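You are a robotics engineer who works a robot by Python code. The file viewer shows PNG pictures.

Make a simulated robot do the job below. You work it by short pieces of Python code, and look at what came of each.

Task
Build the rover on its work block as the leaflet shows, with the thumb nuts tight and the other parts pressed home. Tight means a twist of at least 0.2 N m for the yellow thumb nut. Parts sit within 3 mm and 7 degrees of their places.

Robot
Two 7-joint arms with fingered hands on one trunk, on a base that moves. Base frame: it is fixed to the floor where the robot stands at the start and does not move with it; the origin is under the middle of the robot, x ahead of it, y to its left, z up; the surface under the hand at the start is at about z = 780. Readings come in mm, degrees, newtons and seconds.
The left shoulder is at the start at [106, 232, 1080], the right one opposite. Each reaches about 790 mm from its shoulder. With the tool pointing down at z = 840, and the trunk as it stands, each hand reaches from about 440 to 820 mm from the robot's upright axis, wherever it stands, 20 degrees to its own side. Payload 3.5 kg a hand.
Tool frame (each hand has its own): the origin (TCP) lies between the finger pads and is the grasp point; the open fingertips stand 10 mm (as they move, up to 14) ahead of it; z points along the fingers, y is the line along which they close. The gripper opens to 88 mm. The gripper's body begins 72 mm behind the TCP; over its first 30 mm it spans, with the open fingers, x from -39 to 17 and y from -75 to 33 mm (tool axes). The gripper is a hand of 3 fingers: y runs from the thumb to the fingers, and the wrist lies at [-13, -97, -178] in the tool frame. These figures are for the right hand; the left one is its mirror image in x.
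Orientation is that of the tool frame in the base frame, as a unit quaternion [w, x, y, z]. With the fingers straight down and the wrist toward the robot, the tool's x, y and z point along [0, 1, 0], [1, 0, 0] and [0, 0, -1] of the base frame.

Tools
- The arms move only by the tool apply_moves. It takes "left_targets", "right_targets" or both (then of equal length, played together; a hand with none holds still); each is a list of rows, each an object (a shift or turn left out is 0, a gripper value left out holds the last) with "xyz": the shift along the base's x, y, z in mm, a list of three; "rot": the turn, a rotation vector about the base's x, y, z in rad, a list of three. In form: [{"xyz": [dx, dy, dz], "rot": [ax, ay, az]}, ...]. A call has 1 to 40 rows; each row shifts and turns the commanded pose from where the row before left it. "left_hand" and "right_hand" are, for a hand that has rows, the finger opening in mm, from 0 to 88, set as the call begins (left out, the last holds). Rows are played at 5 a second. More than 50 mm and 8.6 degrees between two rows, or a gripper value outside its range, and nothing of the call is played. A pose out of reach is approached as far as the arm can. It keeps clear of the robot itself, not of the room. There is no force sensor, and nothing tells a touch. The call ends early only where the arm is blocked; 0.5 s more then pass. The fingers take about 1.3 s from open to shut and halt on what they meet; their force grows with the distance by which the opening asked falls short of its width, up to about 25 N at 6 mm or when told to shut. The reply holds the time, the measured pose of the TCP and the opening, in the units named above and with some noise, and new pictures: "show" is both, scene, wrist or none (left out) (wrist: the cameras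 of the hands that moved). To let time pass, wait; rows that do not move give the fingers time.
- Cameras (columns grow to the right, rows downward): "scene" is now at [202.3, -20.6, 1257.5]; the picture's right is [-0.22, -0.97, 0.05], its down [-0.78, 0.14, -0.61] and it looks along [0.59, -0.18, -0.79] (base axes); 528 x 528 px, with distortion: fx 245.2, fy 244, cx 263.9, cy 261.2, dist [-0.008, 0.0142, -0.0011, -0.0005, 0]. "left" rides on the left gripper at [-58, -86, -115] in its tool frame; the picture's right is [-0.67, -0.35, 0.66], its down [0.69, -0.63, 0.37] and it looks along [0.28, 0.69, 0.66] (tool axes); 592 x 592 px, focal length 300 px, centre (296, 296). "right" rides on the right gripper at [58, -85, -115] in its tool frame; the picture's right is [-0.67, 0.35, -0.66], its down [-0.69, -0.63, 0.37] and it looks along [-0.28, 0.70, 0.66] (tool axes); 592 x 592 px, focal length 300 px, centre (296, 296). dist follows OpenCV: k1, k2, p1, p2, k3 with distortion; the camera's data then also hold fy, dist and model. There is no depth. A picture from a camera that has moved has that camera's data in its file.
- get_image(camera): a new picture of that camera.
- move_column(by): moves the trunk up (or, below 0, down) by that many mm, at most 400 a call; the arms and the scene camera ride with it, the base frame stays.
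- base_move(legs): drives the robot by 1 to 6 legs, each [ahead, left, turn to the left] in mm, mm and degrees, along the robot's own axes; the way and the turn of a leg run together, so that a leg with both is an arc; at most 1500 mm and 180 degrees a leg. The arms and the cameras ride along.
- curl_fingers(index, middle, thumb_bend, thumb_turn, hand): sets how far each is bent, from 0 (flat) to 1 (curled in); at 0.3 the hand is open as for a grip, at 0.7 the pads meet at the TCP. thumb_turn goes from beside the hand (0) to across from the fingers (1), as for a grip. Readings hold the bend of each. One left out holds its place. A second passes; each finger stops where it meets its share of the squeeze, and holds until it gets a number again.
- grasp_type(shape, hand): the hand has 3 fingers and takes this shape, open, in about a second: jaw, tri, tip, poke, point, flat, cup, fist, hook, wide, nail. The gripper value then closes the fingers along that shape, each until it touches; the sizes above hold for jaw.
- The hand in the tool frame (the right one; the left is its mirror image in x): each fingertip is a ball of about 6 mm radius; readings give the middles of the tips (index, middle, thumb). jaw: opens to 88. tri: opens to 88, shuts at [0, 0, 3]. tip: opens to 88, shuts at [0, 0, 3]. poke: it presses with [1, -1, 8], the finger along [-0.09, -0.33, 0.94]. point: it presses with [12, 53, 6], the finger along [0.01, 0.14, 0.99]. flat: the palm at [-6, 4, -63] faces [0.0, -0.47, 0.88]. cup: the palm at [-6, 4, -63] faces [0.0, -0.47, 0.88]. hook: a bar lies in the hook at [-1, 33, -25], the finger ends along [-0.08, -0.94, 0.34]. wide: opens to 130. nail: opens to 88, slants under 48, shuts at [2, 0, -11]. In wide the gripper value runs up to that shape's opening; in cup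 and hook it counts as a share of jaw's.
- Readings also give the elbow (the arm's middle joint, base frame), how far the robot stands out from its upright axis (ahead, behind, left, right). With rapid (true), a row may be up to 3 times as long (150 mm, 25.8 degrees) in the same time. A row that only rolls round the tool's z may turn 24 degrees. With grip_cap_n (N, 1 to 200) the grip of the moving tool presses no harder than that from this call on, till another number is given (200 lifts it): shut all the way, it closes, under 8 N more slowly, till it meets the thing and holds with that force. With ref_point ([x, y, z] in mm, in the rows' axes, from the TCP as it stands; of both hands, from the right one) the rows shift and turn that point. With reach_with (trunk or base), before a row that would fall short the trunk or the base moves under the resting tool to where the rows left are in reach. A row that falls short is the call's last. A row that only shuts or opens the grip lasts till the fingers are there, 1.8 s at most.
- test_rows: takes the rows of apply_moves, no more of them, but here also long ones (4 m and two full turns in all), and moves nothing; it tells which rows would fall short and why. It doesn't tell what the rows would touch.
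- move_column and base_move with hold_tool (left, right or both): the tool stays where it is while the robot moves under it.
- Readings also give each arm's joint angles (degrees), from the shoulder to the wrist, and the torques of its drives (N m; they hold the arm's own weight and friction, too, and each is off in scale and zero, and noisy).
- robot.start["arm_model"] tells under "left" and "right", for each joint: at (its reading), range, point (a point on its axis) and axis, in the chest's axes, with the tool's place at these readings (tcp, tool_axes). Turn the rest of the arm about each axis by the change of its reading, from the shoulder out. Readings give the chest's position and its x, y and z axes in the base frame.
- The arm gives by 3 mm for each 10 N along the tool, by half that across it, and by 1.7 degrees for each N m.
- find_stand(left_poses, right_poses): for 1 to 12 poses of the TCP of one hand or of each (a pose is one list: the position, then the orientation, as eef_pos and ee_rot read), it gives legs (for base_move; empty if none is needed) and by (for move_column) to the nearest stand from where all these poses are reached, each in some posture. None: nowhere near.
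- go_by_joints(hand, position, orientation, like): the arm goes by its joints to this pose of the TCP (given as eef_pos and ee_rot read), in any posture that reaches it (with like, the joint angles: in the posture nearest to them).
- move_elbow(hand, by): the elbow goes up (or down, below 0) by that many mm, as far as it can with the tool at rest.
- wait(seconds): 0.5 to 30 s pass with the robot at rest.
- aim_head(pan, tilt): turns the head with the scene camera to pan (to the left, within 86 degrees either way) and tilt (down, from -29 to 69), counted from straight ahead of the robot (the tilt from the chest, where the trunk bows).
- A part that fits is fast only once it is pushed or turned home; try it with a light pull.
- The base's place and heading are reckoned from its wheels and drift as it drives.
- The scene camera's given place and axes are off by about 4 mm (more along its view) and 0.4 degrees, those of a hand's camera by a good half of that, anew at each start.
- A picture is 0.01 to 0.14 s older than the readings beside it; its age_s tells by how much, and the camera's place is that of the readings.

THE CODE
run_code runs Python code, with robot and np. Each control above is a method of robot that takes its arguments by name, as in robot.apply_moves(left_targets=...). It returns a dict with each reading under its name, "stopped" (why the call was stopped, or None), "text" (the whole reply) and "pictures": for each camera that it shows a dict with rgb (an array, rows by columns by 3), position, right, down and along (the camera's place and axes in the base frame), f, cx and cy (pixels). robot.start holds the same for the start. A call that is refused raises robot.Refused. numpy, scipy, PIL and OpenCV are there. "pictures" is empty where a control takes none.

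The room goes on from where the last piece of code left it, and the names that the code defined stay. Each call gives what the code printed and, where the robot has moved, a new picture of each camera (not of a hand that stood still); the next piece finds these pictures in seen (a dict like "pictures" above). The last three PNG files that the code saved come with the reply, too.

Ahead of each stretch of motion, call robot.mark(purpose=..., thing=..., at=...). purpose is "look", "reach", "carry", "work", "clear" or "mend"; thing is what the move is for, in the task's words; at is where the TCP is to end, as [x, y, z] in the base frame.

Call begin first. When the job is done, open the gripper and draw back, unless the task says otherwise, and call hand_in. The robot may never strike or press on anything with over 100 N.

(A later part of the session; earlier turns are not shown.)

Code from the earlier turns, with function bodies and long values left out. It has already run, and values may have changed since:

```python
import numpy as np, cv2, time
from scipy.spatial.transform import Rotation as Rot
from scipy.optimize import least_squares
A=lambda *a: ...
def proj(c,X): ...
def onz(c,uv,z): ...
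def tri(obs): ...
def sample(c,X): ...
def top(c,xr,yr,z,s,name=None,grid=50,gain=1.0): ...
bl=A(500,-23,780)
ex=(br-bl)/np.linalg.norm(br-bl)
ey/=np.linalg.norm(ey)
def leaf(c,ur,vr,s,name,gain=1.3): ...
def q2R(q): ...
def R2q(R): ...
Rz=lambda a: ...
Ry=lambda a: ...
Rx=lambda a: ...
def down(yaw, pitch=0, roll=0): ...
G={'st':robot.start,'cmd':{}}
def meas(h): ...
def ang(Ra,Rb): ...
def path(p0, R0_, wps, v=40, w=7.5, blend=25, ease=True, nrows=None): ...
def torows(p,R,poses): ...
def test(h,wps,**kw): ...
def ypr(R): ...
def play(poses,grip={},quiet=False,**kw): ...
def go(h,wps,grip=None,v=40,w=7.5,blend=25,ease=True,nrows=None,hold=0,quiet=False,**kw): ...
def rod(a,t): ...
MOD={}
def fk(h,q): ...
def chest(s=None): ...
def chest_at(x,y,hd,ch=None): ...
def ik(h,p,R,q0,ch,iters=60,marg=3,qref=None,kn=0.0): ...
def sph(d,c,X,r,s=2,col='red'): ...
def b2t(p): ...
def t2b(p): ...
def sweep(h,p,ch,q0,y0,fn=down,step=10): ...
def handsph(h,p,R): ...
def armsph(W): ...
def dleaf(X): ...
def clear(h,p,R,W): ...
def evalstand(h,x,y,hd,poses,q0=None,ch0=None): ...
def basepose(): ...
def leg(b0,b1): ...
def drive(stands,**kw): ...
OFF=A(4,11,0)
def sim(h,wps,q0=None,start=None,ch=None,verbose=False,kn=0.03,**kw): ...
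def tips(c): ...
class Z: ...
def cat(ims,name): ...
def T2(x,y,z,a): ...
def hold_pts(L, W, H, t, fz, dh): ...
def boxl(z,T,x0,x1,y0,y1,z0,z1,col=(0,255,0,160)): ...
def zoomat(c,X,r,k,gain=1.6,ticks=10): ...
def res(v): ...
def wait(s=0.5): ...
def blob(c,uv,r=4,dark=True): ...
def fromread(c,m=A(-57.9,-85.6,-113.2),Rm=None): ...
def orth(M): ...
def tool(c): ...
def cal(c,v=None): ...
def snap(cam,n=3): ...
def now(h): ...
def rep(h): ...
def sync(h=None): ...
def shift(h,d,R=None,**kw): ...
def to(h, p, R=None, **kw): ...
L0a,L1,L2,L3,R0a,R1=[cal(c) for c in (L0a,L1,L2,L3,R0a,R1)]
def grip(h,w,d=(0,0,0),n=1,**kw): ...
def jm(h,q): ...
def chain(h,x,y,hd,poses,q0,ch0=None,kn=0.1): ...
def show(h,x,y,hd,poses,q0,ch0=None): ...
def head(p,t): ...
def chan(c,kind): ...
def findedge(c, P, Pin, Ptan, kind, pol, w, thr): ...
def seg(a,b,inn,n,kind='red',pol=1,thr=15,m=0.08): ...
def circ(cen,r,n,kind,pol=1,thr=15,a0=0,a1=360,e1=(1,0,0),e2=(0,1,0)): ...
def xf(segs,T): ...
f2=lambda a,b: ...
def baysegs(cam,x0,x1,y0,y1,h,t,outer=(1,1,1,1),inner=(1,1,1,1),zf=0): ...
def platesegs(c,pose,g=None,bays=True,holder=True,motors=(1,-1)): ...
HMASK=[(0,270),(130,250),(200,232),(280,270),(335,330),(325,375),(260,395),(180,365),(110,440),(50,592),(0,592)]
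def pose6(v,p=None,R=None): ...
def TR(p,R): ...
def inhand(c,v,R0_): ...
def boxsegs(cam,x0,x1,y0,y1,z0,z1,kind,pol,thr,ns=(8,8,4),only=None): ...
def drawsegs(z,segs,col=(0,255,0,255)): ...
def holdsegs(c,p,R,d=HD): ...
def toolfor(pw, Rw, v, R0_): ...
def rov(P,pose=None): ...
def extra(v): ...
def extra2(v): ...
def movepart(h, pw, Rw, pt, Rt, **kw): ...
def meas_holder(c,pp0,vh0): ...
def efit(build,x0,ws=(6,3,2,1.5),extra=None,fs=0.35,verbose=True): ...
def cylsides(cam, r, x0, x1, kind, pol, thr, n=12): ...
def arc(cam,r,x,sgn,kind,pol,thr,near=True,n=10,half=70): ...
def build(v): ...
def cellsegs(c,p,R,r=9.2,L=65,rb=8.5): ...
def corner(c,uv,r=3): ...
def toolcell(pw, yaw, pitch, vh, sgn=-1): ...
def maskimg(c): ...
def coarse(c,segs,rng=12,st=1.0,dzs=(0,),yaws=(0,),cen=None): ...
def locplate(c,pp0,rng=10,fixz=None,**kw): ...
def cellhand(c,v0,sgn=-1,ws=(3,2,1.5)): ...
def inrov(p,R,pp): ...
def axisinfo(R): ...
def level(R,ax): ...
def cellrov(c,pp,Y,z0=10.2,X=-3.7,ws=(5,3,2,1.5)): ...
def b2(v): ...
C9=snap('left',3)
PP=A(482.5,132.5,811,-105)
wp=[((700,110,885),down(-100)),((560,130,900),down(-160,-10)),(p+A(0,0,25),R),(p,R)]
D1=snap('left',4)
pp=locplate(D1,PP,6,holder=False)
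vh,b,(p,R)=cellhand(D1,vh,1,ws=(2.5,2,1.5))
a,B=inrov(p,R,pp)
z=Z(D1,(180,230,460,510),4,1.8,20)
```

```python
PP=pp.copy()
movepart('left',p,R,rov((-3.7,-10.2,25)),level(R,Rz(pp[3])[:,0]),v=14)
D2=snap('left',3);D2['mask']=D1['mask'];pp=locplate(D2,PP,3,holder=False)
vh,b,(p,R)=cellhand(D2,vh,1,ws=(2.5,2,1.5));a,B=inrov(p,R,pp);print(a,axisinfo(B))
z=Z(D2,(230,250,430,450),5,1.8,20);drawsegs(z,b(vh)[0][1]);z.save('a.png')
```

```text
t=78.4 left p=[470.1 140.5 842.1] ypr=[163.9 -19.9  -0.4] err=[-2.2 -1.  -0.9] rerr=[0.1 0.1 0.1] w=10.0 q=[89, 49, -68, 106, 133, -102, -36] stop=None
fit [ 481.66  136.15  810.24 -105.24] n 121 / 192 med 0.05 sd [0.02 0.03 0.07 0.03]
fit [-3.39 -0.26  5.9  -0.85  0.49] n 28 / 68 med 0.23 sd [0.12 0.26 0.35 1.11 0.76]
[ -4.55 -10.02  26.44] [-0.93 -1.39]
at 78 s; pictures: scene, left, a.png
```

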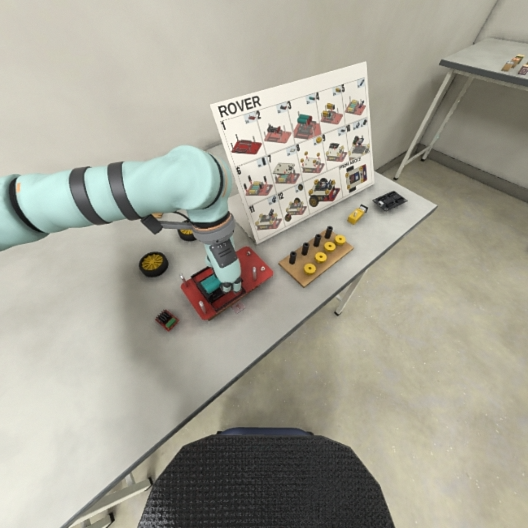

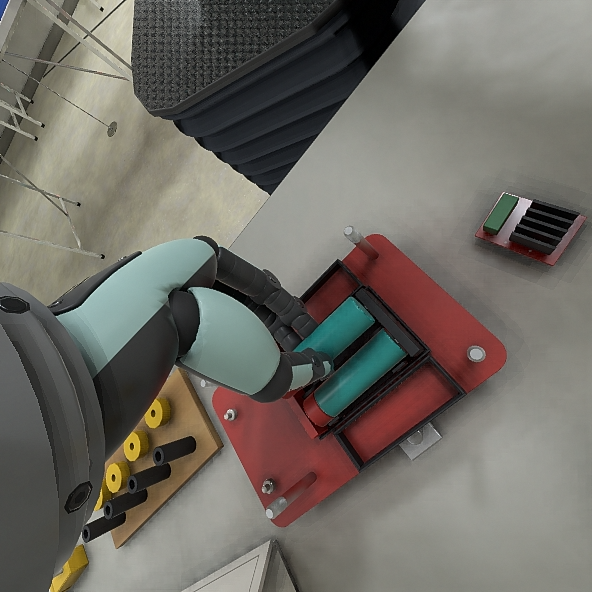

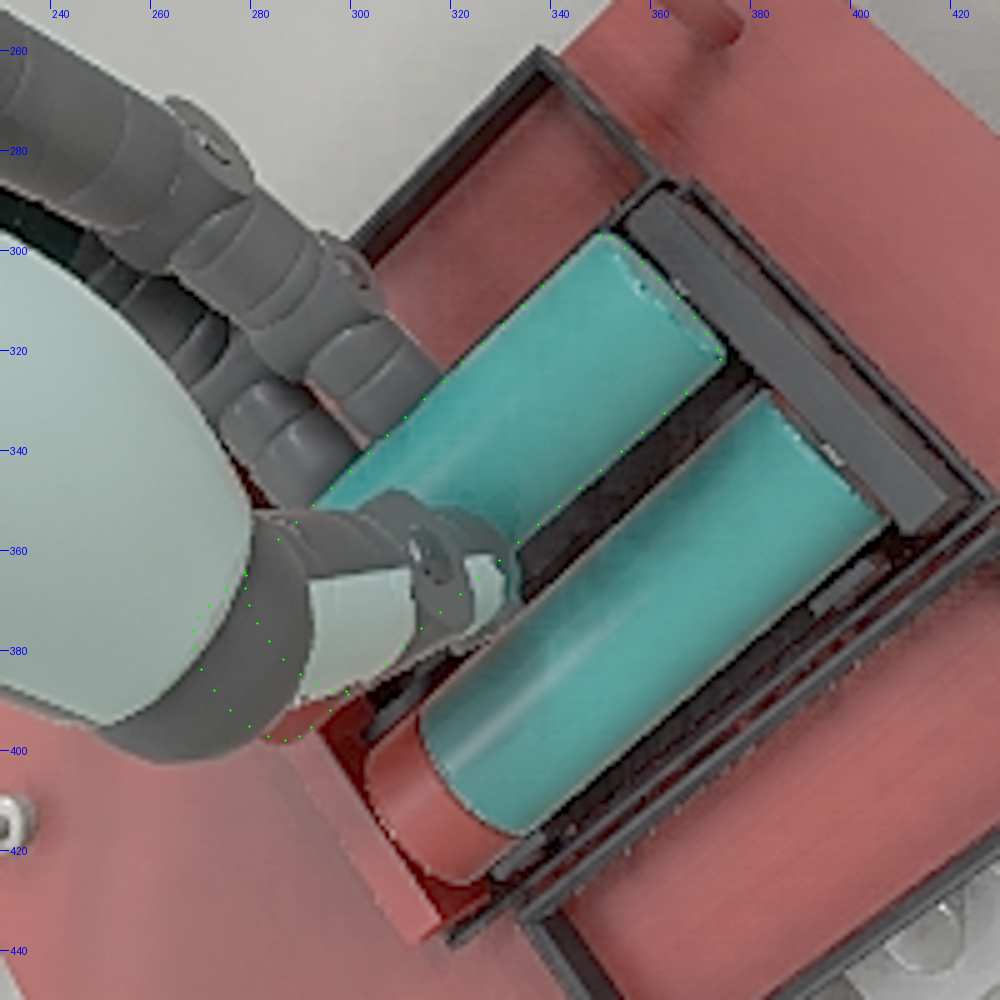

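```python
d=Rz(pp[3])@A(0.7,-0.2,0)
pc,Rc=G['cmd']['left'];play({'left':[(pc+d+A(0,0,-z_),Rc) for z_ in (2,5,8,10.5)]});print(G['st']['left_joint torques'])
grip('left',19,n=1)
D3=snap('left',3);D3['mask']=D1['mask'];pp=locplate(D3,PP,3,holder=False)
v,b=cellrov(D3,pp,-10.3,16)
z=Z(D3,(230,250,430,450),5,1.8,20);drawsegs(z,b(v)[0][1]);z.save('a.png')
```

```text
t=79.4 left p=[469.7 139.5 834. ] ypr=[163.9 -19.9  -0.4] err=[-2.2 -1.4  1.5] rerr=[0.1 0.1 0.1] w=10.5 q=[88, 48, -68, 105, 131, -101, -37] stop=None
[13.42, 3.23, 4.42, 0.33, 0.16, 0.21, 0.01]
t=80.7 left p=[469.6 138.9 832.2] ypr=[163.9 -20.1  -0.5] err=[-2.3 -2.  -0.3] rerr=[ 0.1 -0.1  0.1] w=21.1 q=[88, 48, -68, 105, 131, -101, -37] stop=None
tips [[-4.9, 14.3, 3.1], [9.1, 14.0, 3.3], [-1.7, -15.8, 2.4]]
fit [ 482.35  134.91  810.6  -105.17] n 130 / 192 med 0.08 sd [0.02 0.03 0.06 0.03]
fit [-3.6  -9.72 20.61 -2.34  0.24  8.65 61.8 ] n 28 / 68 med 0.06 sd [0.24 0.26 0.85 1.1  0.28 0.04 0.3 ]
at 81 s; pictures: scene, left, a.png
```

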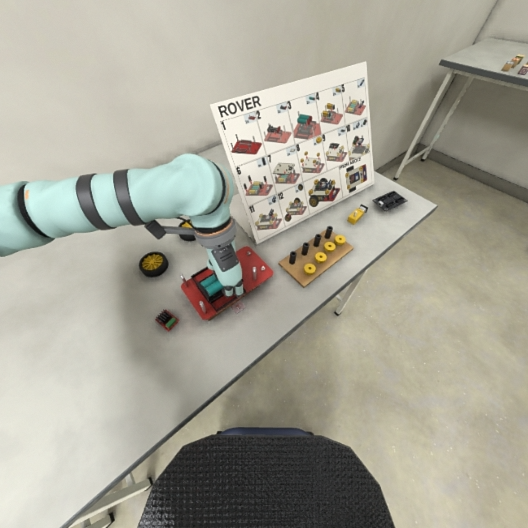

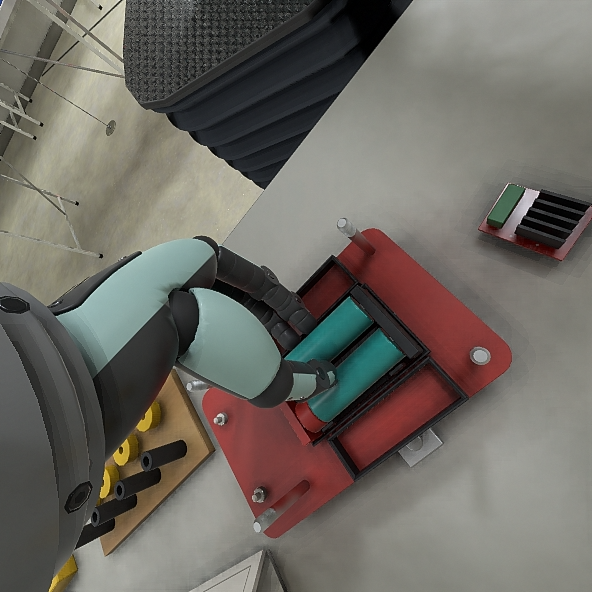

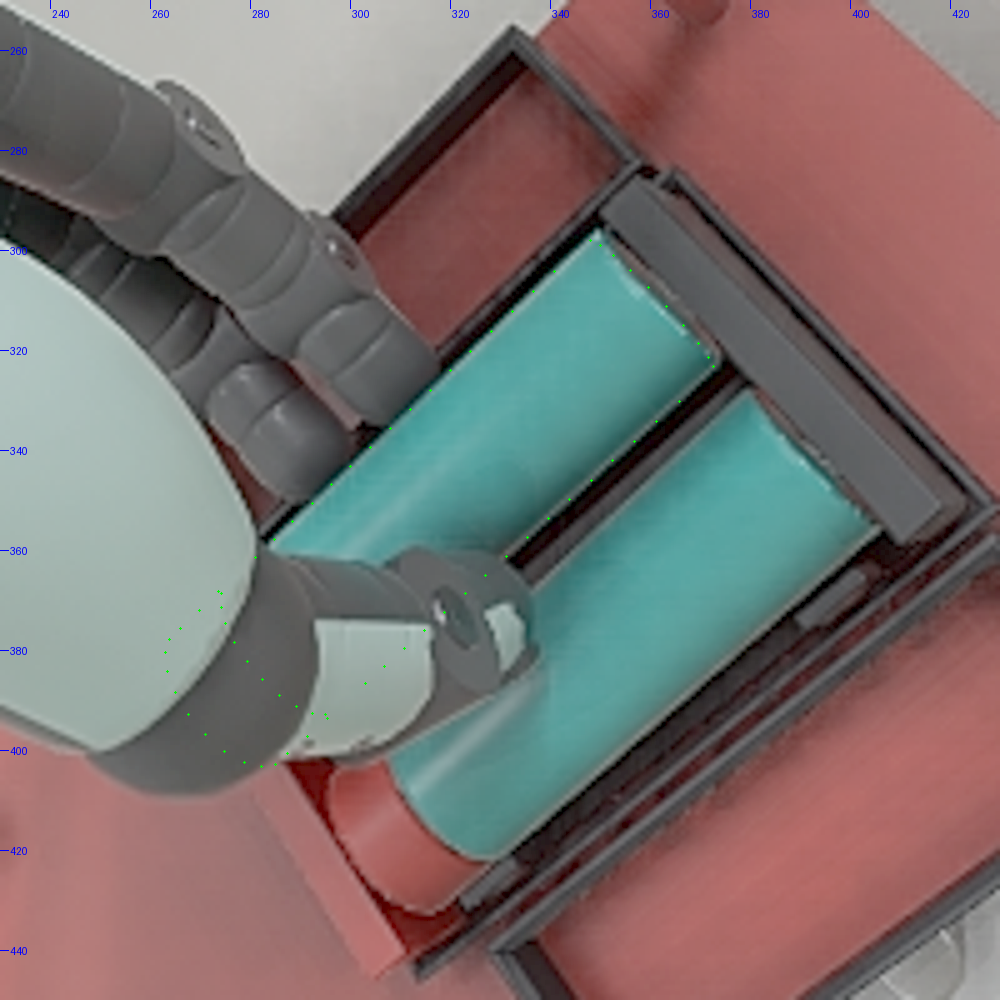

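```python
robot.mark(purpose="work",thing="second cell",at=[475,141,834])
Rp=down(PP[3]-90,-16)
ax=rov((-5.5,-10.0,11),pp);e=(G['cmd']['left'][0]-now('left')[0])*A(1,1,0)
p0=ax-Rp[:,2]*14+e
go('left',[(p0+A(0,0,16),Rp)],v=10,quiet=True)
pc,Rc=G['cmd']['left']
play({'left':[(pc,Rc)]*3+[(pc+A(0,0,-z_),Rc) for z_ in (3,6,9,12,15,18,21,23,23)]},{'left':3})
print(G['st']['left_joint torques'],G['st']['left_fingertips'])
D4=snap('left',4);D4['mask']=D1['mask'];pp=locplate(D4,pp,3,holder=False)
v,b=cellrov(D4,pp,-10.3,11);v2,b2=cellrov(D4,pp,10.3,11)
z=Z(D4,(230,250,450,470),4.5,1.8,20);drawsegs(z,b(v)[0][1]);drawsegs(z,b2(v2)[0][1]);z.save('a.png')
```

```text
t=85.5 left p=[471.1 145.4 832.4] ypr=[164.8 -16.2   0.1] err=[-1.5 -0.3  4.3] rerr=[-0.1 -0.2  0.1] w=1.8 q=[86, 50, -67, 105, 134, -100, -40] stop=None
[9.96, 4.32, 1.84, -1.44, -0.86, -0.34, 0.05] [[-5.4, 7.0, 3.6], [9.2, 8.1, 3.5], [-0.8, -8.7, 3.1]]
fit [ 484.41  135.85  811.12 -105.22] n 127 / 192 med 0.2 sd [0.02 0.03 0.07 0.03]
fit [ -0.72 -11.43   5.6    2.15   0.11   8.65  61.67] n 21 / 68 med 0.21 sd [0.31 0.27 0.79 0.96 0.28 0.04 0.29]
fit [-1.51  9.28  6.35  0.67  0.76  8.66 61.43] n 57 / 68 med 0.07 sd [0.25 0.11 0.61 0.75 0.16 0.03 0.23]
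at 86 s; pictures: scene, left, a.png
```

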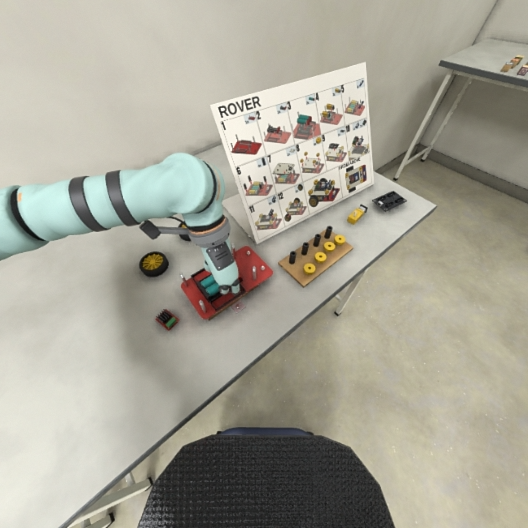

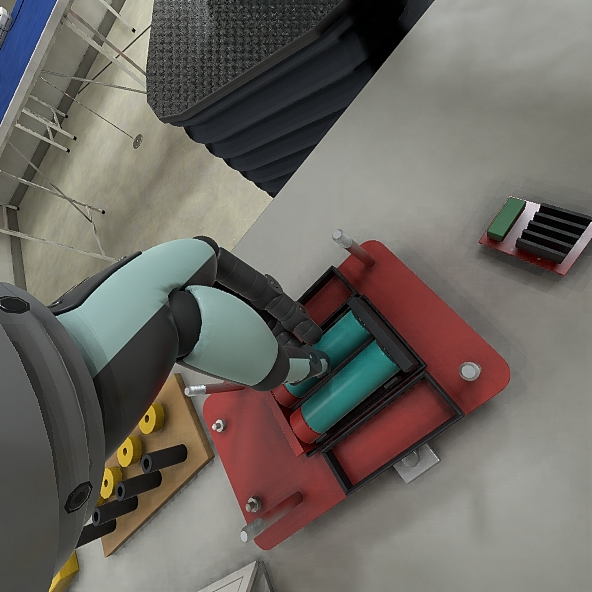

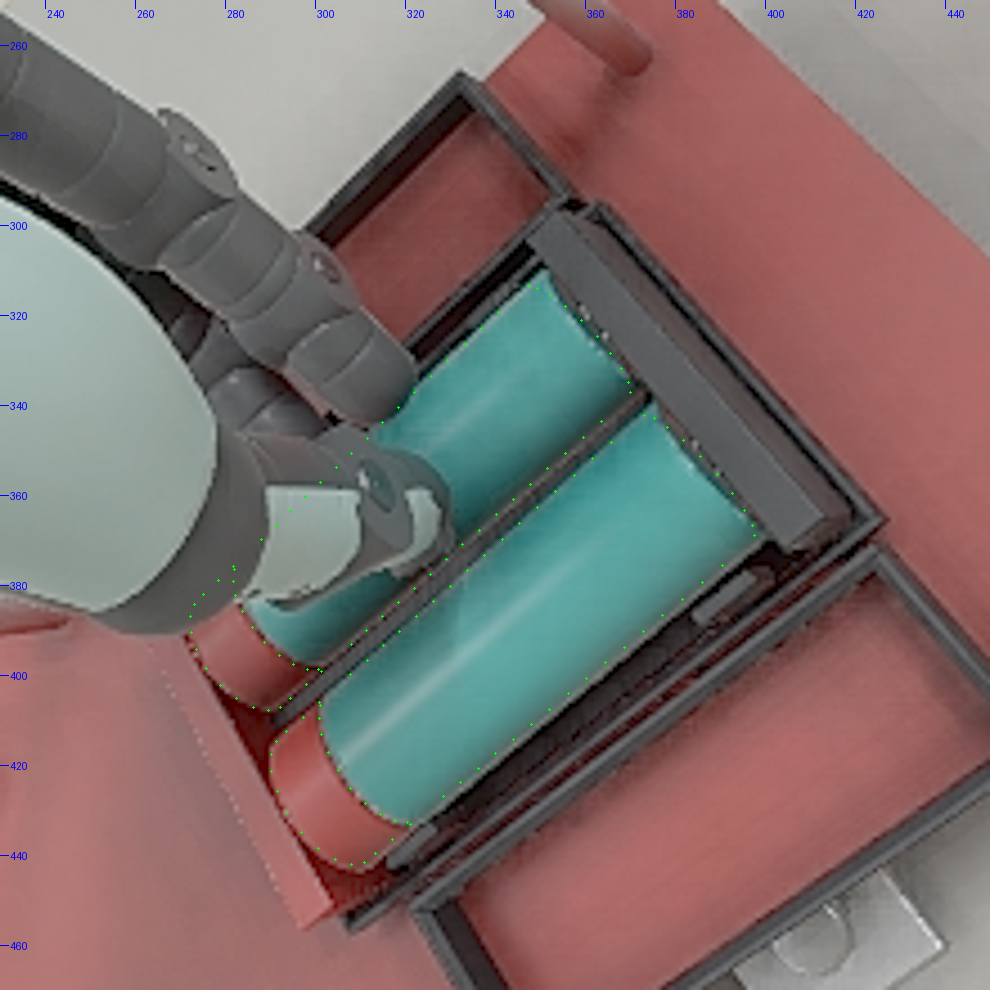

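```python
print('support corner',onz(cal(L2),(517,178),783),b2t(onz(cal(L2),(517,178),783)-A(4,11,0)),'foot',onz(cal(L2),(531,282),783))
SC=onz(cal(L2),(517,178),783)-A(4,11,0)
mid=bl+ex*((SC-bl)@ex);nh=SC-mid;nh[2]=0;dist_=np.linalg.norm(nh);topS=mid+ey*(dist_/np.linalg.norm(ey[:2]));print(mid,topS)
SUP=np.array([mid+(SC-mid)*a+(topS-SC)*a*b for a in np.linspace(0,1,9) for b in np.linspace(0,1,12)])
def dleaf(X):
    d=X-OFF-bl;a=np.clip(d@ex,0,428);b=np.clip(d@ey,0,307);return min(np.linalg.norm(d-a*ex-b*ey)-4,np.sqrt(((SUP+OFF-X)**2).sum(1).min())-4)
def dtable(X):
    t=b2t(X-OFF);return np.linalg.norm([max(-657-t[0],0,t[0]),max(-t[1],0),max(t[2]-780,0)])
def clear(h,p,R,W):
    S=handsph(h,A(p),R)+(armsph(W) if W is not None else [])
    return A(min(dleaf(c)-r for c,r in S[1:]),min(8-b2t(c-OFF)[0]-r for c,r in S),min(dtable(c)-r for c,r in S[3:]))
def standok(u,v):
    return np.linalg.norm([max(-657-u,0,u),max(-v,0)])>=265 and u<=-400 and min(np.hypot(u+595,v-58),np.hypot(u+595,v-1130))>=335
def selfclear(h,p,R,W,x,y,hd):
    # distance of hand and forearm to trunk and head (rough)
    S=handsph(h,A(p),R)+armsph(W)[:6];o=1e9
    for c,r in S:
        l=Rz(-hd)@(c-A(x,y,0));z=np.clip(l[2],700,1280);cx=np.interp(z,[700,830,1050,1280],[70,70,60,120]);rr=np.interp(z,[700,830,900,1100,1180,1280],[150,150,125,125,80,90])
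        o=min(o,np.linalg.norm(l-A(cx,0,z))-rr-r)
    return o
mir=lambda q:q
SEEDS=[A(60,90,-30,100,110,-60,50),A(90,50,-70,100,100,-100,130),A(60,60,-20,80,20,-60,0),A(40,60,0,80,-60,60,0),A(70,80,-70,80,140,-60,-40)]
def best(h,x,y,hd,p,R,seeds=SEEDS):
    ch=chest_at(x,y,hd);out=None
    sh=ch[0]+ch[1]@MOD[h]['pt'][1];wr=A(p)+R@A(-13 if h=='right' else 13,-97,-178)
    if not 200<np.linalg.norm(wr-sh)<580: return None
    for s in seeds:
        q,ok,W=ik(h,p,R,s,ch,iters=30,kn=0.3)
        if ok:
            c=clear(h,p,R,W);sc_=selfclear(h,p,R,W,x,y,hd);m=jm(h,q);score=min(m,c.min(),sc_,40)
            if out is None or score>out[0]: out=(score,m,c.round(),round(sc_),q.round(),W[3].round())
            if score>=25: break
    return out
def search(h,p,R,us,vs,hds,top_=4,seeds=SEEDS):
    res=[]
    for u in us:
        for v in vs:
            if not standok(u,v): continue
            c=t2b((u,v,0))+OFF
            for hd in hds:
                o=best(h,c[0],c[1],hd,p,R,seeds)
                if o: res.append((round(o[0]),u,v,hd)+o[1:])
    res.sort(key=lambda r:-r[0]);print(h,ypr(R).round(),len(res),'good',sum(r[0]>=15 for r in res))
    for r in res[:top_]: print('   ',r[0],r[1:4],'m%d'%r[4],r[5],r[6],r[7].astype(int).tolist())
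    return res
def lean(yaw,hd,a):
    # tool y at heading yaw, hand leaning by a toward heading hd
    ax=A(-np.sin(np.radians(hd)),np.cos(np.radians(hd)),0);return Rot.from_rotvec(ax*np.radians(a)).as_matrix()@down(yaw)
t0=time.time();m2=A(665,-335,792)+OFF
for h in ('left','right'):
    search(h,m2,lean(88,-2,45),(-400,-480,-560,-680,-800),(-270,-350,-430),(-15,10,35,60,85),seeds=SEEDS[:3])
print(time.time()-t0)
```

```text
support corner [ 642.8  -149.22  783.  ] [-269.72  385.55  783.  ] foot [681.36 -74.69 783.  ]
[471.85 -94.4  780.  ] [ 638.8  -160.22 1048.99]
left [88. -0. 45.] 18 good 0
    14 (-400, -270, 35) m18 [18. 14. 33.] 210 [114, 19, -125, 71, 145, -124, 146]
    14 (-400, -350, -15) m20 [16. 14. 33.] 368 [18, 107, -45, 110, 122, -123, 151]
    14 (-400, -350, 10) m21 [16. 14. 33.] 334 [103, 66, -122, 93, 131, -125, 151]
    14 (-400, -430, -15) m40 [31. 14. 33.] 372 [17, 106, -48, 94, 114, -114, 131]
right [88. -0. 45.] 18 good 0
    -4 (-400, -270, 35) m24 [134.  -4.  31.] 135 [64, 2, -27, 61, 95, -82, 23]
    -4 (-400, -430, 60) m31 [134.  -4.  31.] 214 [73, 14, -6, 34, 94, -78, 9]
    -4 (-480, -270, 35) m37 [134.  -4.  31.] 203 [73, 15, -42, 51, 120, -75, 10]
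    -4 (-480, -270, 60) m55 [134.  -4.  31.] 233 [40, 36, -10, 89, 107, -84, 30]
1.4476559162139893
at 86 s; pictures: none, as the robot has not moved
```

```python
SUP=np.vstack([SUP,SUP+ex*(428-2*((SC-bl)@ex))])
OFF=A(3,12,0)
print('motor2 pick')
search('left',m2,lean(88,-2,40),(-440,-480,-520,-560),(-270,-310,-350,-400),(-30,-15,0,15,30),5,seeds=SEEDS[:3])
search('left',m2,lean(-92,-2,40),(-440,-480,-520,-560),(-270,-310,-350,-400),(-30,-15,0,15,30),3,seeds=SEEDS[:3]+SEEDS[4:])
search('right',m2,lean(88,-2,38),(-480,-560,-640,-760),(-200,-270,-350),(35,50,65,80),3,seeds=SEEDS[:3])
US=(-925,-1000,-1100);VS=range(150,1100,100);HS=(-90,-65,-40,-15,10,35,60)
print('far bay')
for h in ('left','right'):
    for y in (-105,75): search(h,rov((-8,36.6,15)),lean(y,-15,50),US,VS,HS,2)
print('near bay')
for h in ('left','right'):
    for y in (-105,75): search(h,rov((-8,-36.6,15)),lean(y,165,62),US,VS,HS,2)
print('motor1 pick')
m1=A(345,-245,792)
for h in ('left','right'):
    for y in (-92,88): search(h,m1,lean(y,-2,25),US,range(-300,700,100),HS,2)
```

```text
motor2 pick
left [88. -0. 40.] 65 good 44
    25 (-520, -400, -15) m29 [103.  25.  31.] 201 [46, 21, 58, 81, -22, -134, 65]
    24 (-440, -310, -30) m23 [54. 24. 43.] 360 [13, 123, -64, 117, 115, -86, 141]
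    24 (-440, -350, -30) m24 [80. 24. 43.] 376 [15, 122, -69, 110, 114, -82, 133]
    24 (-440, -400, -30) m26 [80. 24. 43.] 384 [64, 121, -114, 99, 109, -89, 126]
    24 (-440, -400, -15) m33 [26. 24. 43.] 375 [74, 105, -102, 98, 114, -113, 138]
left [-92.  -0. -40.] 0 good 0
right [88. -0. 38.] 11 good 0
    10 (-480, -270, 35) m40 [126.  10.  38.] 211 [74, 17, -46, 57, 113, -71, 14]
    10 (-480, -270, 50) m49 [126.  10.  38.] 211 [51, 26, -19, 81, 99, -86, 29]
    10 (-480, -350, 50) m39 [126.  10.  38.] 212 [67, 17, -15, 52, 97, -85, 15]
far bay
left [-105.   -0.  -50.] 54 good 45
    40 (-925, 350, -40) m47 [101. 268.  59.] 345 [21, 95, -37, 82, -69, 117, 76]
    40 (-925, 450, -40) m51 [101. 268.  59.] 292 [33, 89, -40, 92, -65, 102, 98]
left [75. -0. 50.] 60 good 0
    -1 (-925, 150, -65) m18 [ -1. 284.  56.] 385 [141, 100, 127, 80, 145, -65, 93]
    -1 (-925, 150, -40) m22 [ -1. 284.  56.] 367 [26, 103, -48, 87, 138, -142, 149]
right [-105.   -0.  -50.] 56 good 43
    37 (-1100, 750, 60) m37 [101. 284.  56.] 373 [33, 110, -99, 65, -88, 116, -132]
    34 (-1000, 850, 35) m33 [101. 285.  56.] 377 [39, 111, -72, 95, -118, 130, -115]
right [75. -0. 50.] 59 good 0
    1 (-925, 450, 60) m23 [  1. 268.  59.] 301 [-2, 123, -54, 110, 16, 69, 67]
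    1 (-925, 550, 60) m22 [  1. 268.  59.] 288 [24, 124, -94, 111, 5, 79, 54]
near bay
left [-105.   -0.   62.] 128 good 84
    30 (-925, 150, -65) m30 [158. 535.  30.] 189 [-36, 9, 104, 77, -116, 134, -25]
    30 (-925, 150, -40) m40 [158. 535.  30.] 184 [-20, 17, 84, 102, -114, 120, -2]
left [ 75.  -0. -62.] 109 good 40
    36 (-925, 150, 35) m36 [160. 535.  42.] 122 [41, 13, -33, 102, 4, -72, 135]
    32 (-1000, 150, 10) m32 [160. 535.  42.] 154 [28, 22, -12, 112, 3, -78, 137]
right [-105.   -0.   62.] 97 good 32
    33 (-925, 1050, -65) m32 [158. 535.  42.] 92 [38, 10, -37, 107, 0, -79, 139]
    30 (-925, 1050, 60) m29 [158. 418.  42.] 263 [-28, 66, -116, 111, 123, 134, 89]
right [ 75.  -0. -62.] 123 good 79
    30 (-925, 150, 35) m41 [ 87. 460.  30.] 193 [84, 19, -79, 86, 40, -111, 63]
    30 (-925, 250, 35) m32 [ 36. 418.  30.] 119 [73, 29, -75, 112, 43, -132, 72]
motor1 pick
left [-92.  -0. -25.] 100 good 79
    29 (-925, -300, -15) m43 [ 29. 420.  48.] 365 [45, 85, -48, 59, -88, 120, 50]
    29 (-925, -200, -15) m59 [ 29. 420.  48.] 351 [39, 88, -42, 84, -77, 99, 77]
left [88. -0. 25.] 93 good 0
    -22 (-925, -300, -90) m3 [-22. 384.  52.] 356 [-41, 83, -103, 72, 29, 40, -169]
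    -22 (-925, -300, -65) m23 [-22. 386.  52.] 384 [14, 120, -117, 97, 141, -32, 97]
right [-92.  -0. -25.] 85 good 63
    19 (-925, -200, 60) m29 [ 19. 413.  52.] 316 [91, 55, -94, 66, -109, 135, -60]
    19 (-925, -100, 35) m28 [ 19. 427.  52.] 250 [101, 29, -99, 61, -109, 136, -64]
right [88. -0. 25.] 87 good 0
    -10 (-1000, 200, 35) m3 [-10. 376.  48.] 261 [117, 115, -144, 117, 161, -50, -57]
    -11 (-1000, 400, 35) m3 [-11. 376.  48.] 310 [110, 144, -139, 105, 161, -87, -62]
at 86 s; pictures: none, as the robot has not moved
```

```python
rng_=np.random.default_rng(0)
SEEDN=[A(60,90,-30,100,110,-60,50),A(90,50,-70,100,100,-100,130),A(60,60,-20,80,20,-60,0),A(70,80,-70,80,140,-100,-60),A(30,20,0,90,20,-90,100),A(100,110,-110,90,140,-100,-100),A(40,40,0,90,60,-110,-100)]
def best(h,x,y,hd,p,R,seeds=SEEDN):
    ch=chest_at(x,y,hd);out=None
    sh=ch[0]+ch[1]@MOD[h]['pt'][1];wr=A(p)+R@A(-13 if h=='right' else 13,-97,-178)
    if not 200<np.linalg.norm(wr-sh)<575: return None
    for s in seeds:
        q,ok,W=ik(h,p,R,s,ch,iters=30,kn=0.3)
        if ok and q[5]<-15 and q[4]>-40 and q[2]<30:
            c=clear(h,p,R,W);sc_=selfclear(h,p,R,W,x,y,hd);m=jm(h,q);score=min(m,c.min()+8,sc_,40)
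            if out is None or score>out[0]: out=(score,m,c.round(),round(sc_),q.round(),W[3].round())
            if score>=25: break
    return out
S_=dict(seeds=SEEDN)
print('far bay')
for h in ('left','right'): search(h,rov((-8,36.6,15)),lean(-105,-15,50),US,VS,HS,4,**S_)
print('near bay')
for h in ('left','right'): search(h,rov((-8,-36.6,15)),lean(-105,165,62),US,VS,HS,4,**S_)
print('motor1 pick lean away')
for h in ('left','right'): search(h,m1,lean(-92,-2,27),US,range(-300,700,100),HS,4,**S_)
```

```text
far bay
left [-105.   -0.  -50.] 25 good 16
    37 (-925, 1050, -65) m36 [101. 268.  59.] 260 [67, 31, -27, 52, 127, -87, 14]
    31 (-925, 950, -65) m31 [101. 268.  59.] 298 [52, 47, -27, 79, 133, -82, 19]
    30 (-925, 950, -90) m29 [101. 268.  59.] 316 [5, 56, 18, 98, 134, -87, 23]
    29 (-925, 850, -65) m29 [101. 268.  58.] 294 [33, 53, -11, 96, 135, -89, 23]
right [-105.   -0.  -50.] 21 good 9
    23 (-925, 1050, 35) m22 [101. 285.  56.] 378 [52, 124, -117, 94, 129, -91, 118]
    22 (-925, 950, 35) m21 [101. 285.  56.] 366 [14, 125, -73, 107, 140, -93, 131]
    22 (-1000, 950, 35) m22 [101. 285.  56.] 379 [71, 116, -115, 88, 142, -118, 137]
    22 (-1000, 1050, 10) m21 [101. 285.  56.] 358 [88, 90, -114, 71, 142, -135, 141]
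near bay
left [-105.   -0.   62.] 98 good 64
    38 (-925, 150, 10) m39 [158. 535.  30.] 273 [24, 47, 2, 98, 125, -77, -109]
    38 (-925, 150, 35) m41 [158. 535.  30.] 224 [59, 25, -24, 71, 123, -82, -115]
    38 (-925, 250, 35) m48 [158. 535.  30.] 243 [58, 32, -43, 91, 115, -57, -109]
    38 (-925, 350, 35) m40 [158. 535.  30.] 187 [59, 29, -54, 104, 93, -44, -90]
right [-105.   -0.   62.] 96 good 44
    40 (-1100, 850, -40) m41 [158. 535.  42.] 173 [99, 19, -101, 90, 62, -117, -125]
    40 (-1100, 950, -40) m39 [158. 535.  42.] 213 [98, 33, -104, 95, 51, -104, -132]
    34 (-1000, 950, -65) m33 [158. 535.  42.] 131 [107, 11, -108, 93, 49, -98, -134]
    33 (-925, 950, -65) m32 [158. 535.  42.] 73 [108, 17, -112, 111, 53, -112, -120]
motor1 pick lean away
left [-92.  -0. -27.] 71 good 57
    34 (-925, 200, -15) m36 [ 26. 414.  47.] 167 [61, 43, -52, 108, 114, -76, 16]
    34 (-925, 300, -15) m46 [ 26. 414.  47.] 160 [69, 28, -59, 97, 107, -72, 22]
    34 (-925, 400, -15) m34 [ 26. 414.  47.] 173 [77, 12, -62, 80, 104, -68, 22]
    34 (-925, 500, -40) m51 [ 26. 414.  47.] 206 [70, 29, -58, 92, 90, -62, 40]
right [-92.  -0. -27.] 66 good 19
    23 (-1000, 500, 60) m22 [ 15. 427.  51.] 353 [11, 124, -118, 120, 97, -21, 133]
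    23 (-1000, 600, -40) m24 [ 15. 427.  51.] 246 [101, 27, -97, 65, 119, -129, 148]
    23 (-1100, 500, 35) m24 [ 15. 427.  51.] 373 [16, 122, -64, 106, 119, -81, 142]
    23 (-1100, 600, -15) m24 [ 15. 427.  51.] 318 [89, 55, -89, 67, 116, -131, 147]
at 86 s; pictures: none, as the robot has not moved
```

```python
def multi(h,poses,us,vs,hds,top_=6):
    res=[]
    for u in us:
        for v in vs:
            if not standok(u,v): continue
            c=t2b((u,v,0))+OFF
            for hd in hds:
                os=[]
                for k,(p,R) in enumerate(poses):
                    o=best(h if isinstance(h,str) else h[k],c[0],c[1],hd,p,R)
                    if not o: break
                    os.append(o)
                else: res.append((round(min(o[0] for o in os)),(u,v,hd),[(round(o[1]),int(o[2].min()),o[3],o[4].astype(int).tolist()) for o in os]))
    res.sort(key=lambda r:-r[0])
    for r in res[:top_]: print(r)
    return res
res=multi('left',[(m1,lean(-92,-2,30)),(rov((-8,-36.6,15)),lean(-105,165,60))],(-925,-970,-1020),range(100,600,50),(-30,-15,0,15))
```

```text
(31, (-925, 150, 0), [(38, 23, 172, [69, 29, -55, 90, 126, -87, 6]), (36, 35, 288, [8, 50, 17, 104, 128, -78, -108])])
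(31, (-925, 150, 15), [(31, 23, 177, [79, 8, -60, 68, 131, -94, -2]), (41, 35, 271, [33, 45, -6, 94, 123, -78, -107])])
(31, (-925, 200, 0), [(42, 23, 169, [71, 22, -58, 87, 122, -84, 8]), (31, 35, 299, [5, 53, 11, 113, 121, -65, -106])])
(31, (-970, 100, 0), [(31, 23, 226, [70, 30, -51, 78, 133, -96, -1]), (34, 35, 289, [21, 49, 16, 86, 130, -87, -110])])
(31, (-970, 150, 0), [(34, 23, 217, [72, 24, -54, 76, 130, -92, 1]), (39, 35, 289, [17, 50, 11, 97, 125, -76, -107])])
(31, (-970, 200, 0), [(38, 23, 213, [75, 17, -56, 73, 126, -88, 2]), (37, 35, 299, [15, 53, 4, 107, 119, -64, -105])])
at 86 s; pictures: none, as the robot has not moved
```

```python
robot.mark(purpose="clear",thing="second cell",at=[465,130,925])
pc,Rc=G['cmd']['left']
go('left',[(pc+A(0,0,45),Rc),((462,135,930),down(-175,-10))],blend=15)
D5=snap('left',3)
robot.mark(purpose="reach",thing="front motor",at=[345,-245,793])
c=t2b((-950,180,0))+OFF
drive([(c[0],c[1],0)]);rep('left')
S4=snap('scene');N0=snap('left',3)
top(S4,(250,600),(-430,220),790,2.2,'a.png')
```

```text
t=87.2 left p=[460.1 132.4 928.3] ypr=[-175.2   -9.9   -0.3] err=[-1.9 -2.6 -1.7] rerr=[ 0.3  0.1 -0.1] w=1.2 q=[95, 55, -64, 104, 144, -95, -23] stop=None
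base [ -81.  -189.9   -1. ] t 91.4 stop None out [552.0, 258.0, 441.0, 561.0]
t=91.4 left p=[ 374.7 -119.5  928.8] ypr=[-122.5   -9.8   -0.3] err=[0. 0. 0.] rerr=[0. 0. 0.] w=1.2 q=[95, 55, -64, 104, 144, -95, -23] stop=None
at 91 s; pictures: scene, right, left, a.png
```

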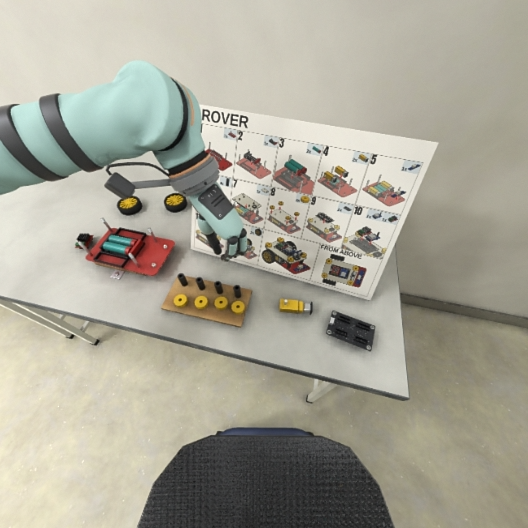

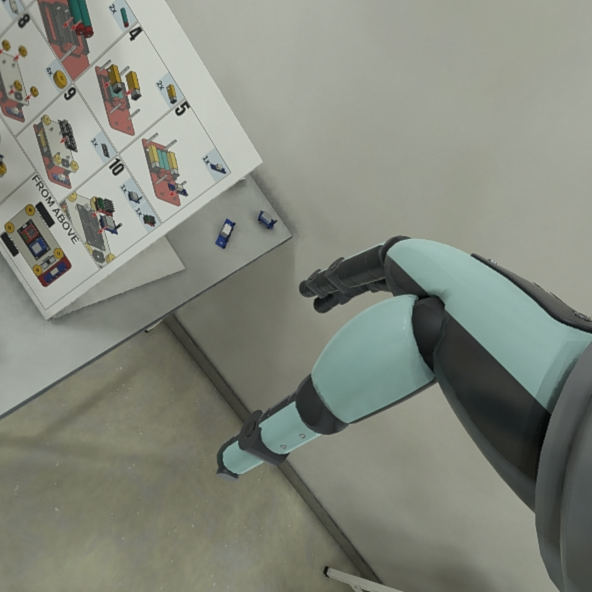

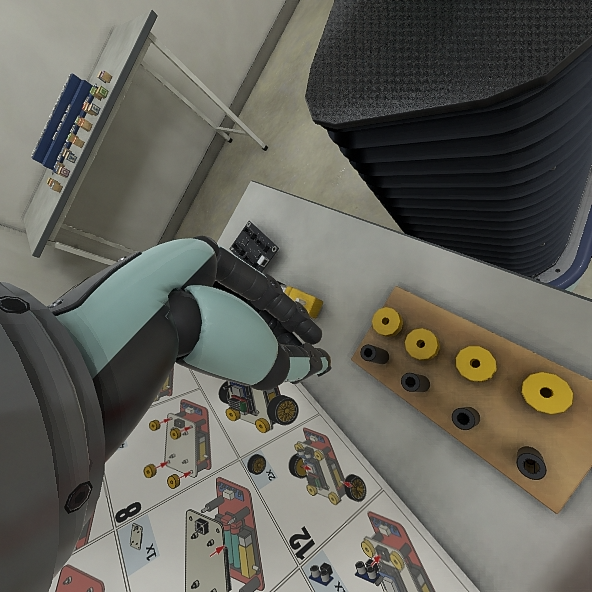

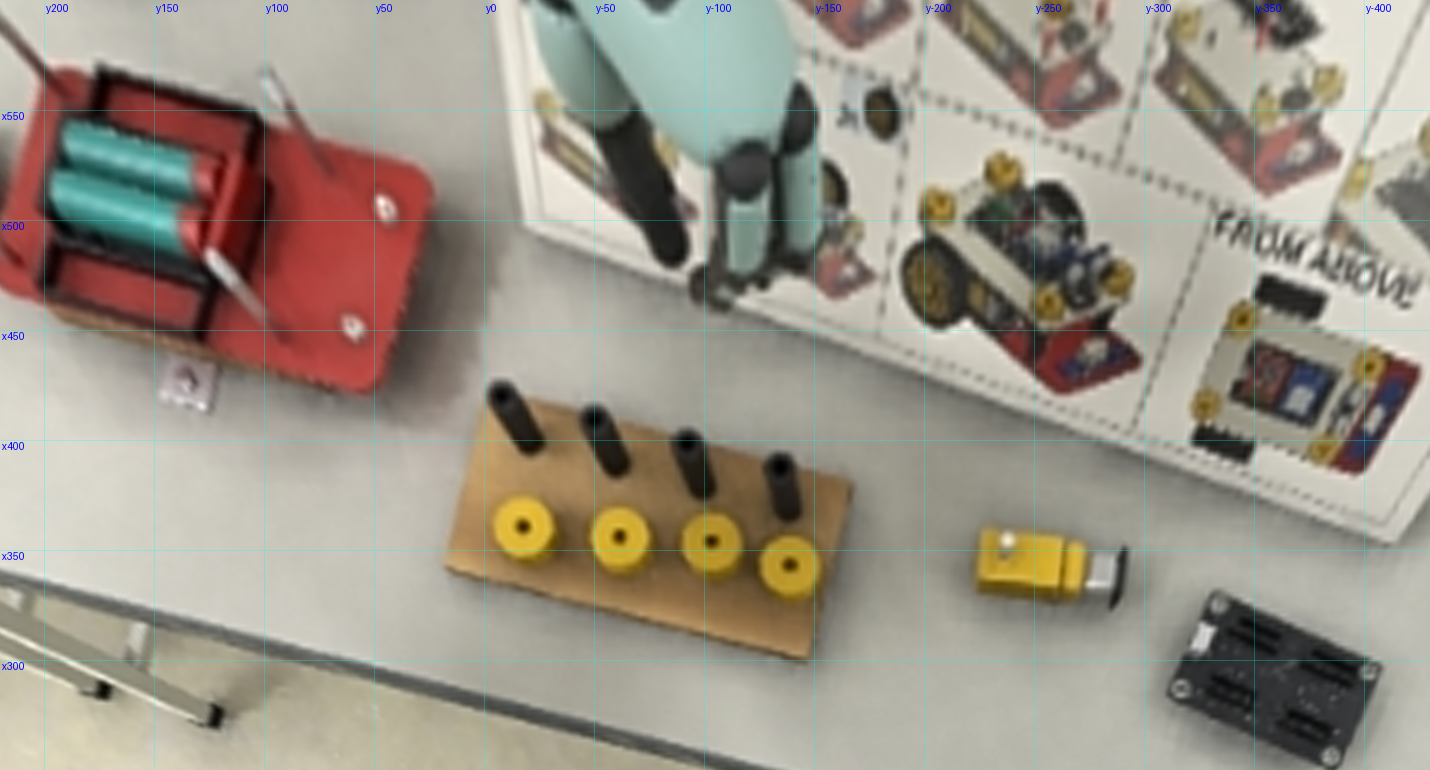

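```python
OFF=A(2,6,0)
Rg=lean(-93,-3,28)
wp=[((365,-170,890),lean(-105,-15,14)),((368,-232,848),Rg)];sim('left',wp+[((342,-257,793),Rg)])
go('left',wp,grip=78,v=30)
N1=snap('left',4);print(G['st']['left_fingertips'])
z=zoomat(N1,(342,-257,790),70,9,1.3);z.save('a.png');print(z.box)
```

```text
sim left rows 9 ok True clear leaf/wall/table [ 25. 397.  47.] jointmargin 20 q [ 78.  28. -63.  82. 130. -80.  -1.] elbow [308.  89. 953.]
t=93.5 left p=[ 366.8 -233.   850.2] ypr=[-93.1  -0.1 -27.9] err=[-1.2 -1.   2.2] rerr=[ 0.1 -0.2 -0.1] w=79.4 q=[89, 36, -70, 84, 144, -78, -5] stop=None
[[-5.5, 43.8, 4.7], [9.1, 43.8, 3.9], [0.6, -46.5, 3.0]]
(np.int64(272), np.int64(281), np.int64(412), np.int64(421))
at 93 s; pictures: scene, left, a.png
```

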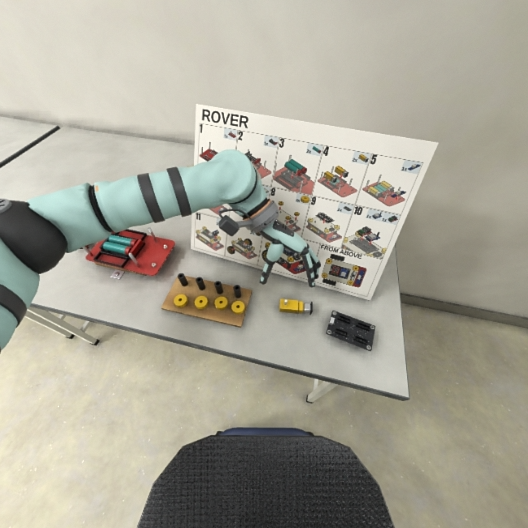

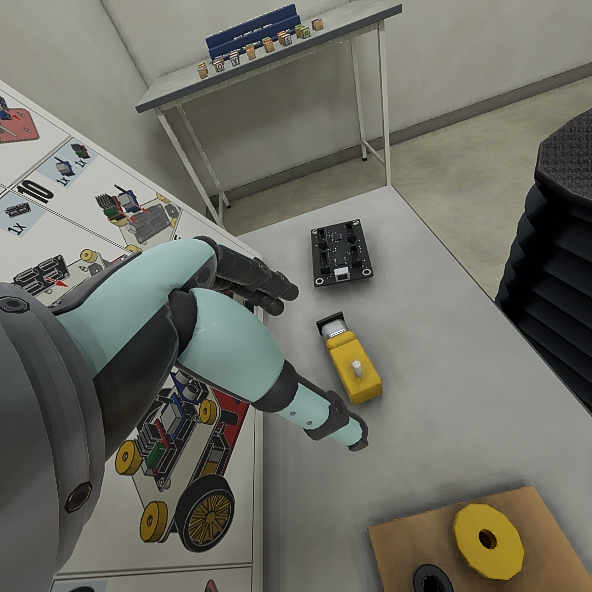

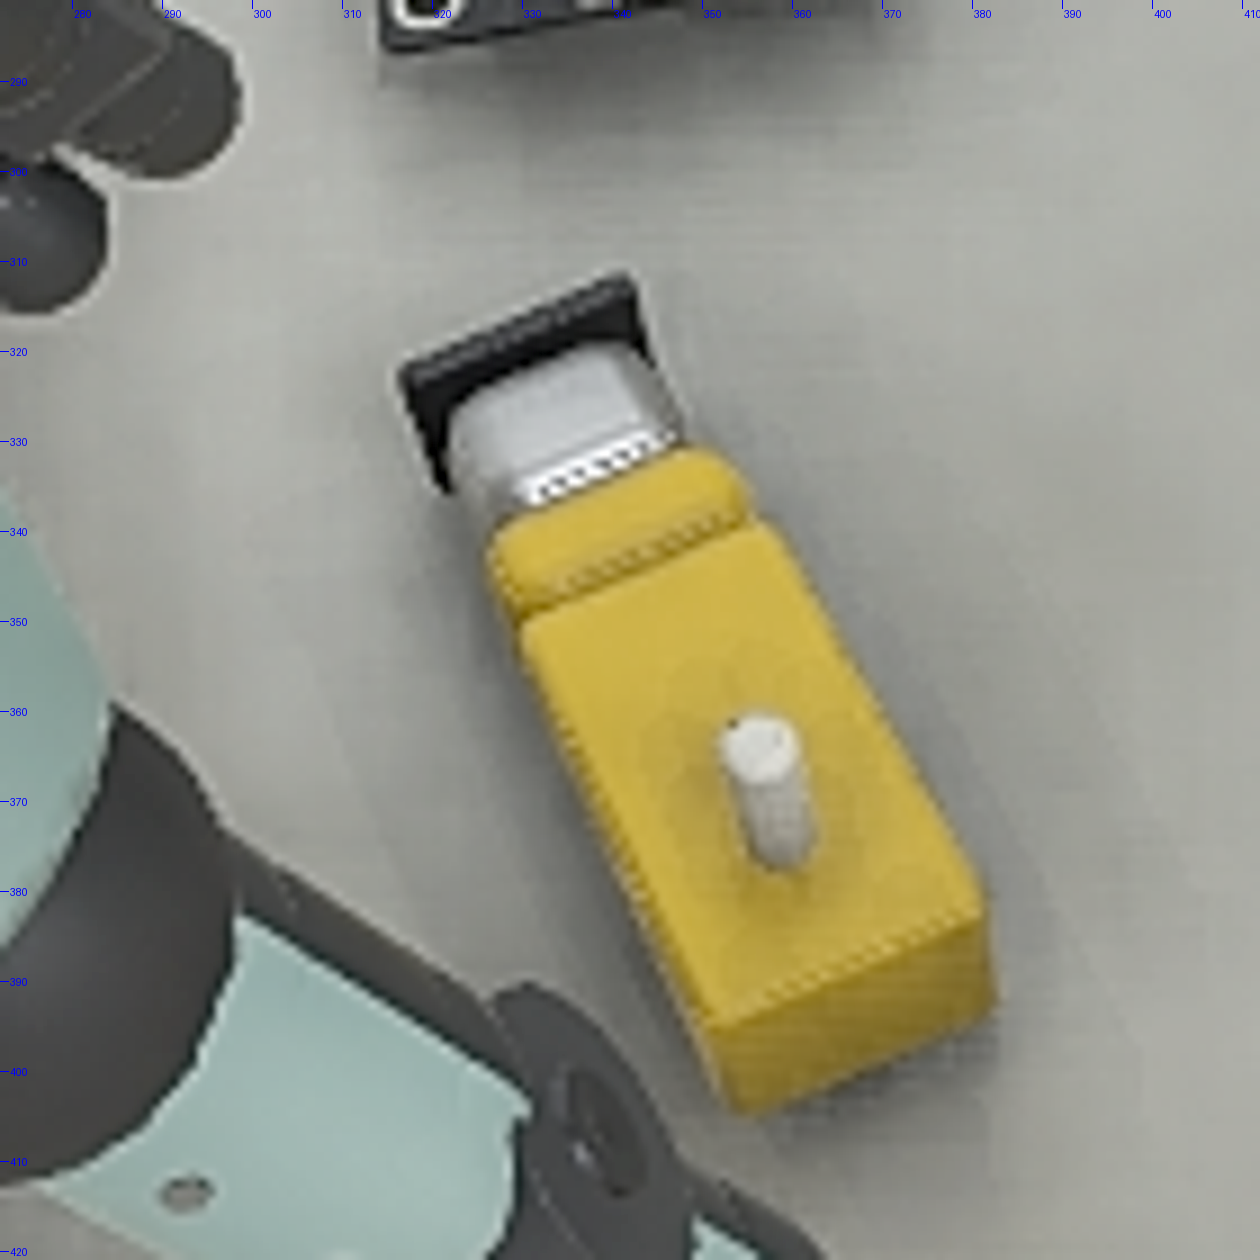

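```python
MD=dict(L=63.9,W=22.5,T=18.8,g=37.5,e=2.3)
def motorsegs(c,p,R,d=None,ek='gray'):
    d=d or MD;cam=R.T@(c['position']-p);L,W,T=d['L'],d['W'],d['T'];ch=0.35
    S=boxsegs(cam,-L/2,-L/2+d['g'],-W/2+ch,W/2-ch,-T/2+ch,T/2-ch,'yel',1,20,(14,8,6),only=lambda ax,s1,s2: ax==0 or s1==0)
    S+=boxsegs(cam,L/2-d['e'],L/2,-W/2,W/2,-T/2,T/2,ek,-1,12,(1,8,5),only=lambda ax,s1,s2: ax>0 and (s1==1 or (ax==2)))
    return xf(S,TR(p,R))
N1['mask']=[[(0,270),(200,232),(300,285),(290,330),(300,372),(345,398),(372,440),(350,452),(0,592)]]
def build(v): return [(N1,motorsegs(N1,A(v[:3]),Rz(v[3]),dict(MD,W=v[4],T=v[5])))]
x0=A(342,-257,789.4,-93,22.5,18.8);d,a,s=coarse(N1,build(x0)[0][1],10,1,(0,),(-2,0,2));print(d,a,s);x0[:3]+=d;x0[3]+=a
vm=efit(build,x0,ws=(4,2,1.5))
z=Z(N1,(300,300,400,420),7,1.3);drawsegs(z,build(vm)[0][1]);z.save('a.png')
Tm=TR(vm[:3],Rz(vm[3]))
base_=onz(N1,(359,374.3),vm[2]+vm[5]/2);print('shaft base',Rz(-vm[3])@(base_-vm[:3]))
for hh in (10,12,14): print(hh,proj(N1,base_+A(0,0,hh)))
```

```text
[-2.  3.  0.] -2 48.63118010643751
fit [ 339.26 -257.26  782.03  -96.45   22.29   22.12] n 60 / 168 med 0.05 sd [0.21 0.68 1.35 0.13 0.13 0.87]
shaft base [-22.76   0.26  11.06]
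10 [357.21 367.21]
12 [356.84 365.73]
14 [356.46 364.23]
at 93 s; pictures: a.png
```

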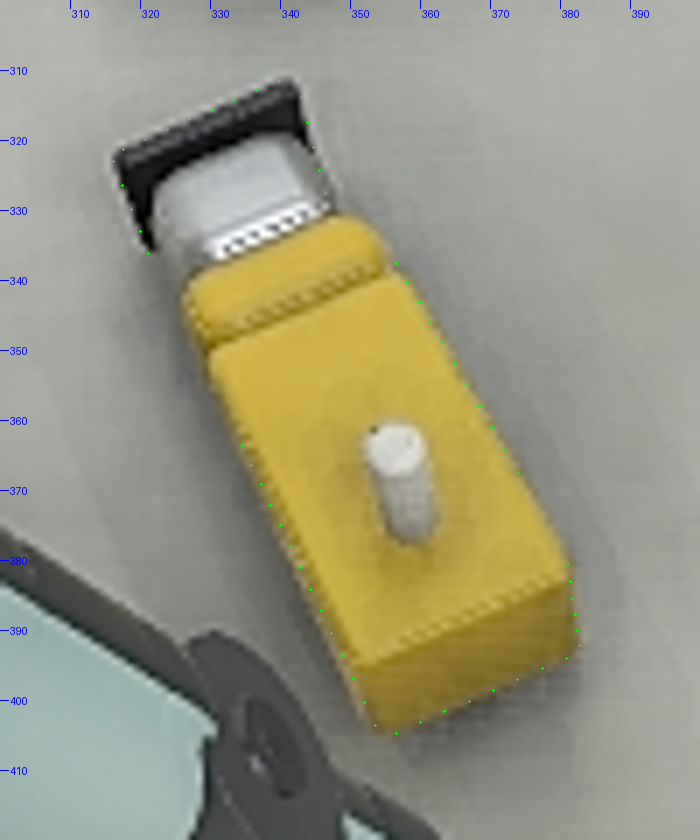

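```python
def build(v): return [(N1,motorsegs(N1,A(v[:3]),Rz(v[3]),dict(MD,W=v[4],L=v[5])))]
for z0 in (None,789.4):
    vm=efit(build,A(340,-254,789.4,-94,22.5,63.9),ws=(4,2,1.5),extra=(lambda v:A([(v[5]-63.9)*5])) if z0 is None else (lambda v:A([(v[2]-z0)*5])))
def res(v):
    T_=TR(A(v[:3]),Rz(v[3]));L,W,T=63.9,v[4],v[5]
    P_=[(L/2,W/2,T/2),(L/2,-W/2,T/2),(-L/2+.5,W/2-.5,T/2),(-L/2+.5,-W/2+.5,T/2),(-L/2,W/2,-T/2),(-L/2,-W/2,-T/2),(v[6],W/2-.5,T/2),(v[6],-W/2+.5,T/2)]
    return (proj(N1,T_(P_))-A([(315.6,322.3),(341.8,311),(351.1,394.9),(380.9,381.6),(354,405.2),(383.1,392.4),(330,350.8),(357,338.6)])).ravel()
s=least_squares(res,[340,-254,789,-94,22.5,18.8,5]);print(s.x,s.fun.round(1))
z=Z(N1,(300,300,400,420),7,1.3);drawsegs(z,build(vm)[0][1]);z.save('a.png')
print(tri([(N0,(387,321)),(N1,(487.5,538.5))]), N1['position'])
```

```text
fit [ 340.01 -254.75  787.01  -96.63   21.97   63.9 ] n 60 / 168 med 0.09 sd [0.07 0.2  0.37 0.11 0.09 0.06]
fit [ 340.42 -253.37  789.4   -96.62   21.72   62.97] n 60 / 168 med 0.08 sd [0.04 0.07 0.06 0.12 0.08 0.13]
[ 340.49 -253.49  789.96  -96.77   21.58   15.69    3.76] [ 0.3 -0.1 -0.3  0.1 -0.2 -0.2  0.2  0.  -0.3  0.1  0.5 -0.1  0.  -0.3 -0.3  0.4]
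(array([ 336.49, -138.14,  793.47]), [0.1, 0.2]) [ 373.32 -145.58  981.04]
at 93 s; pictures: a.png
```

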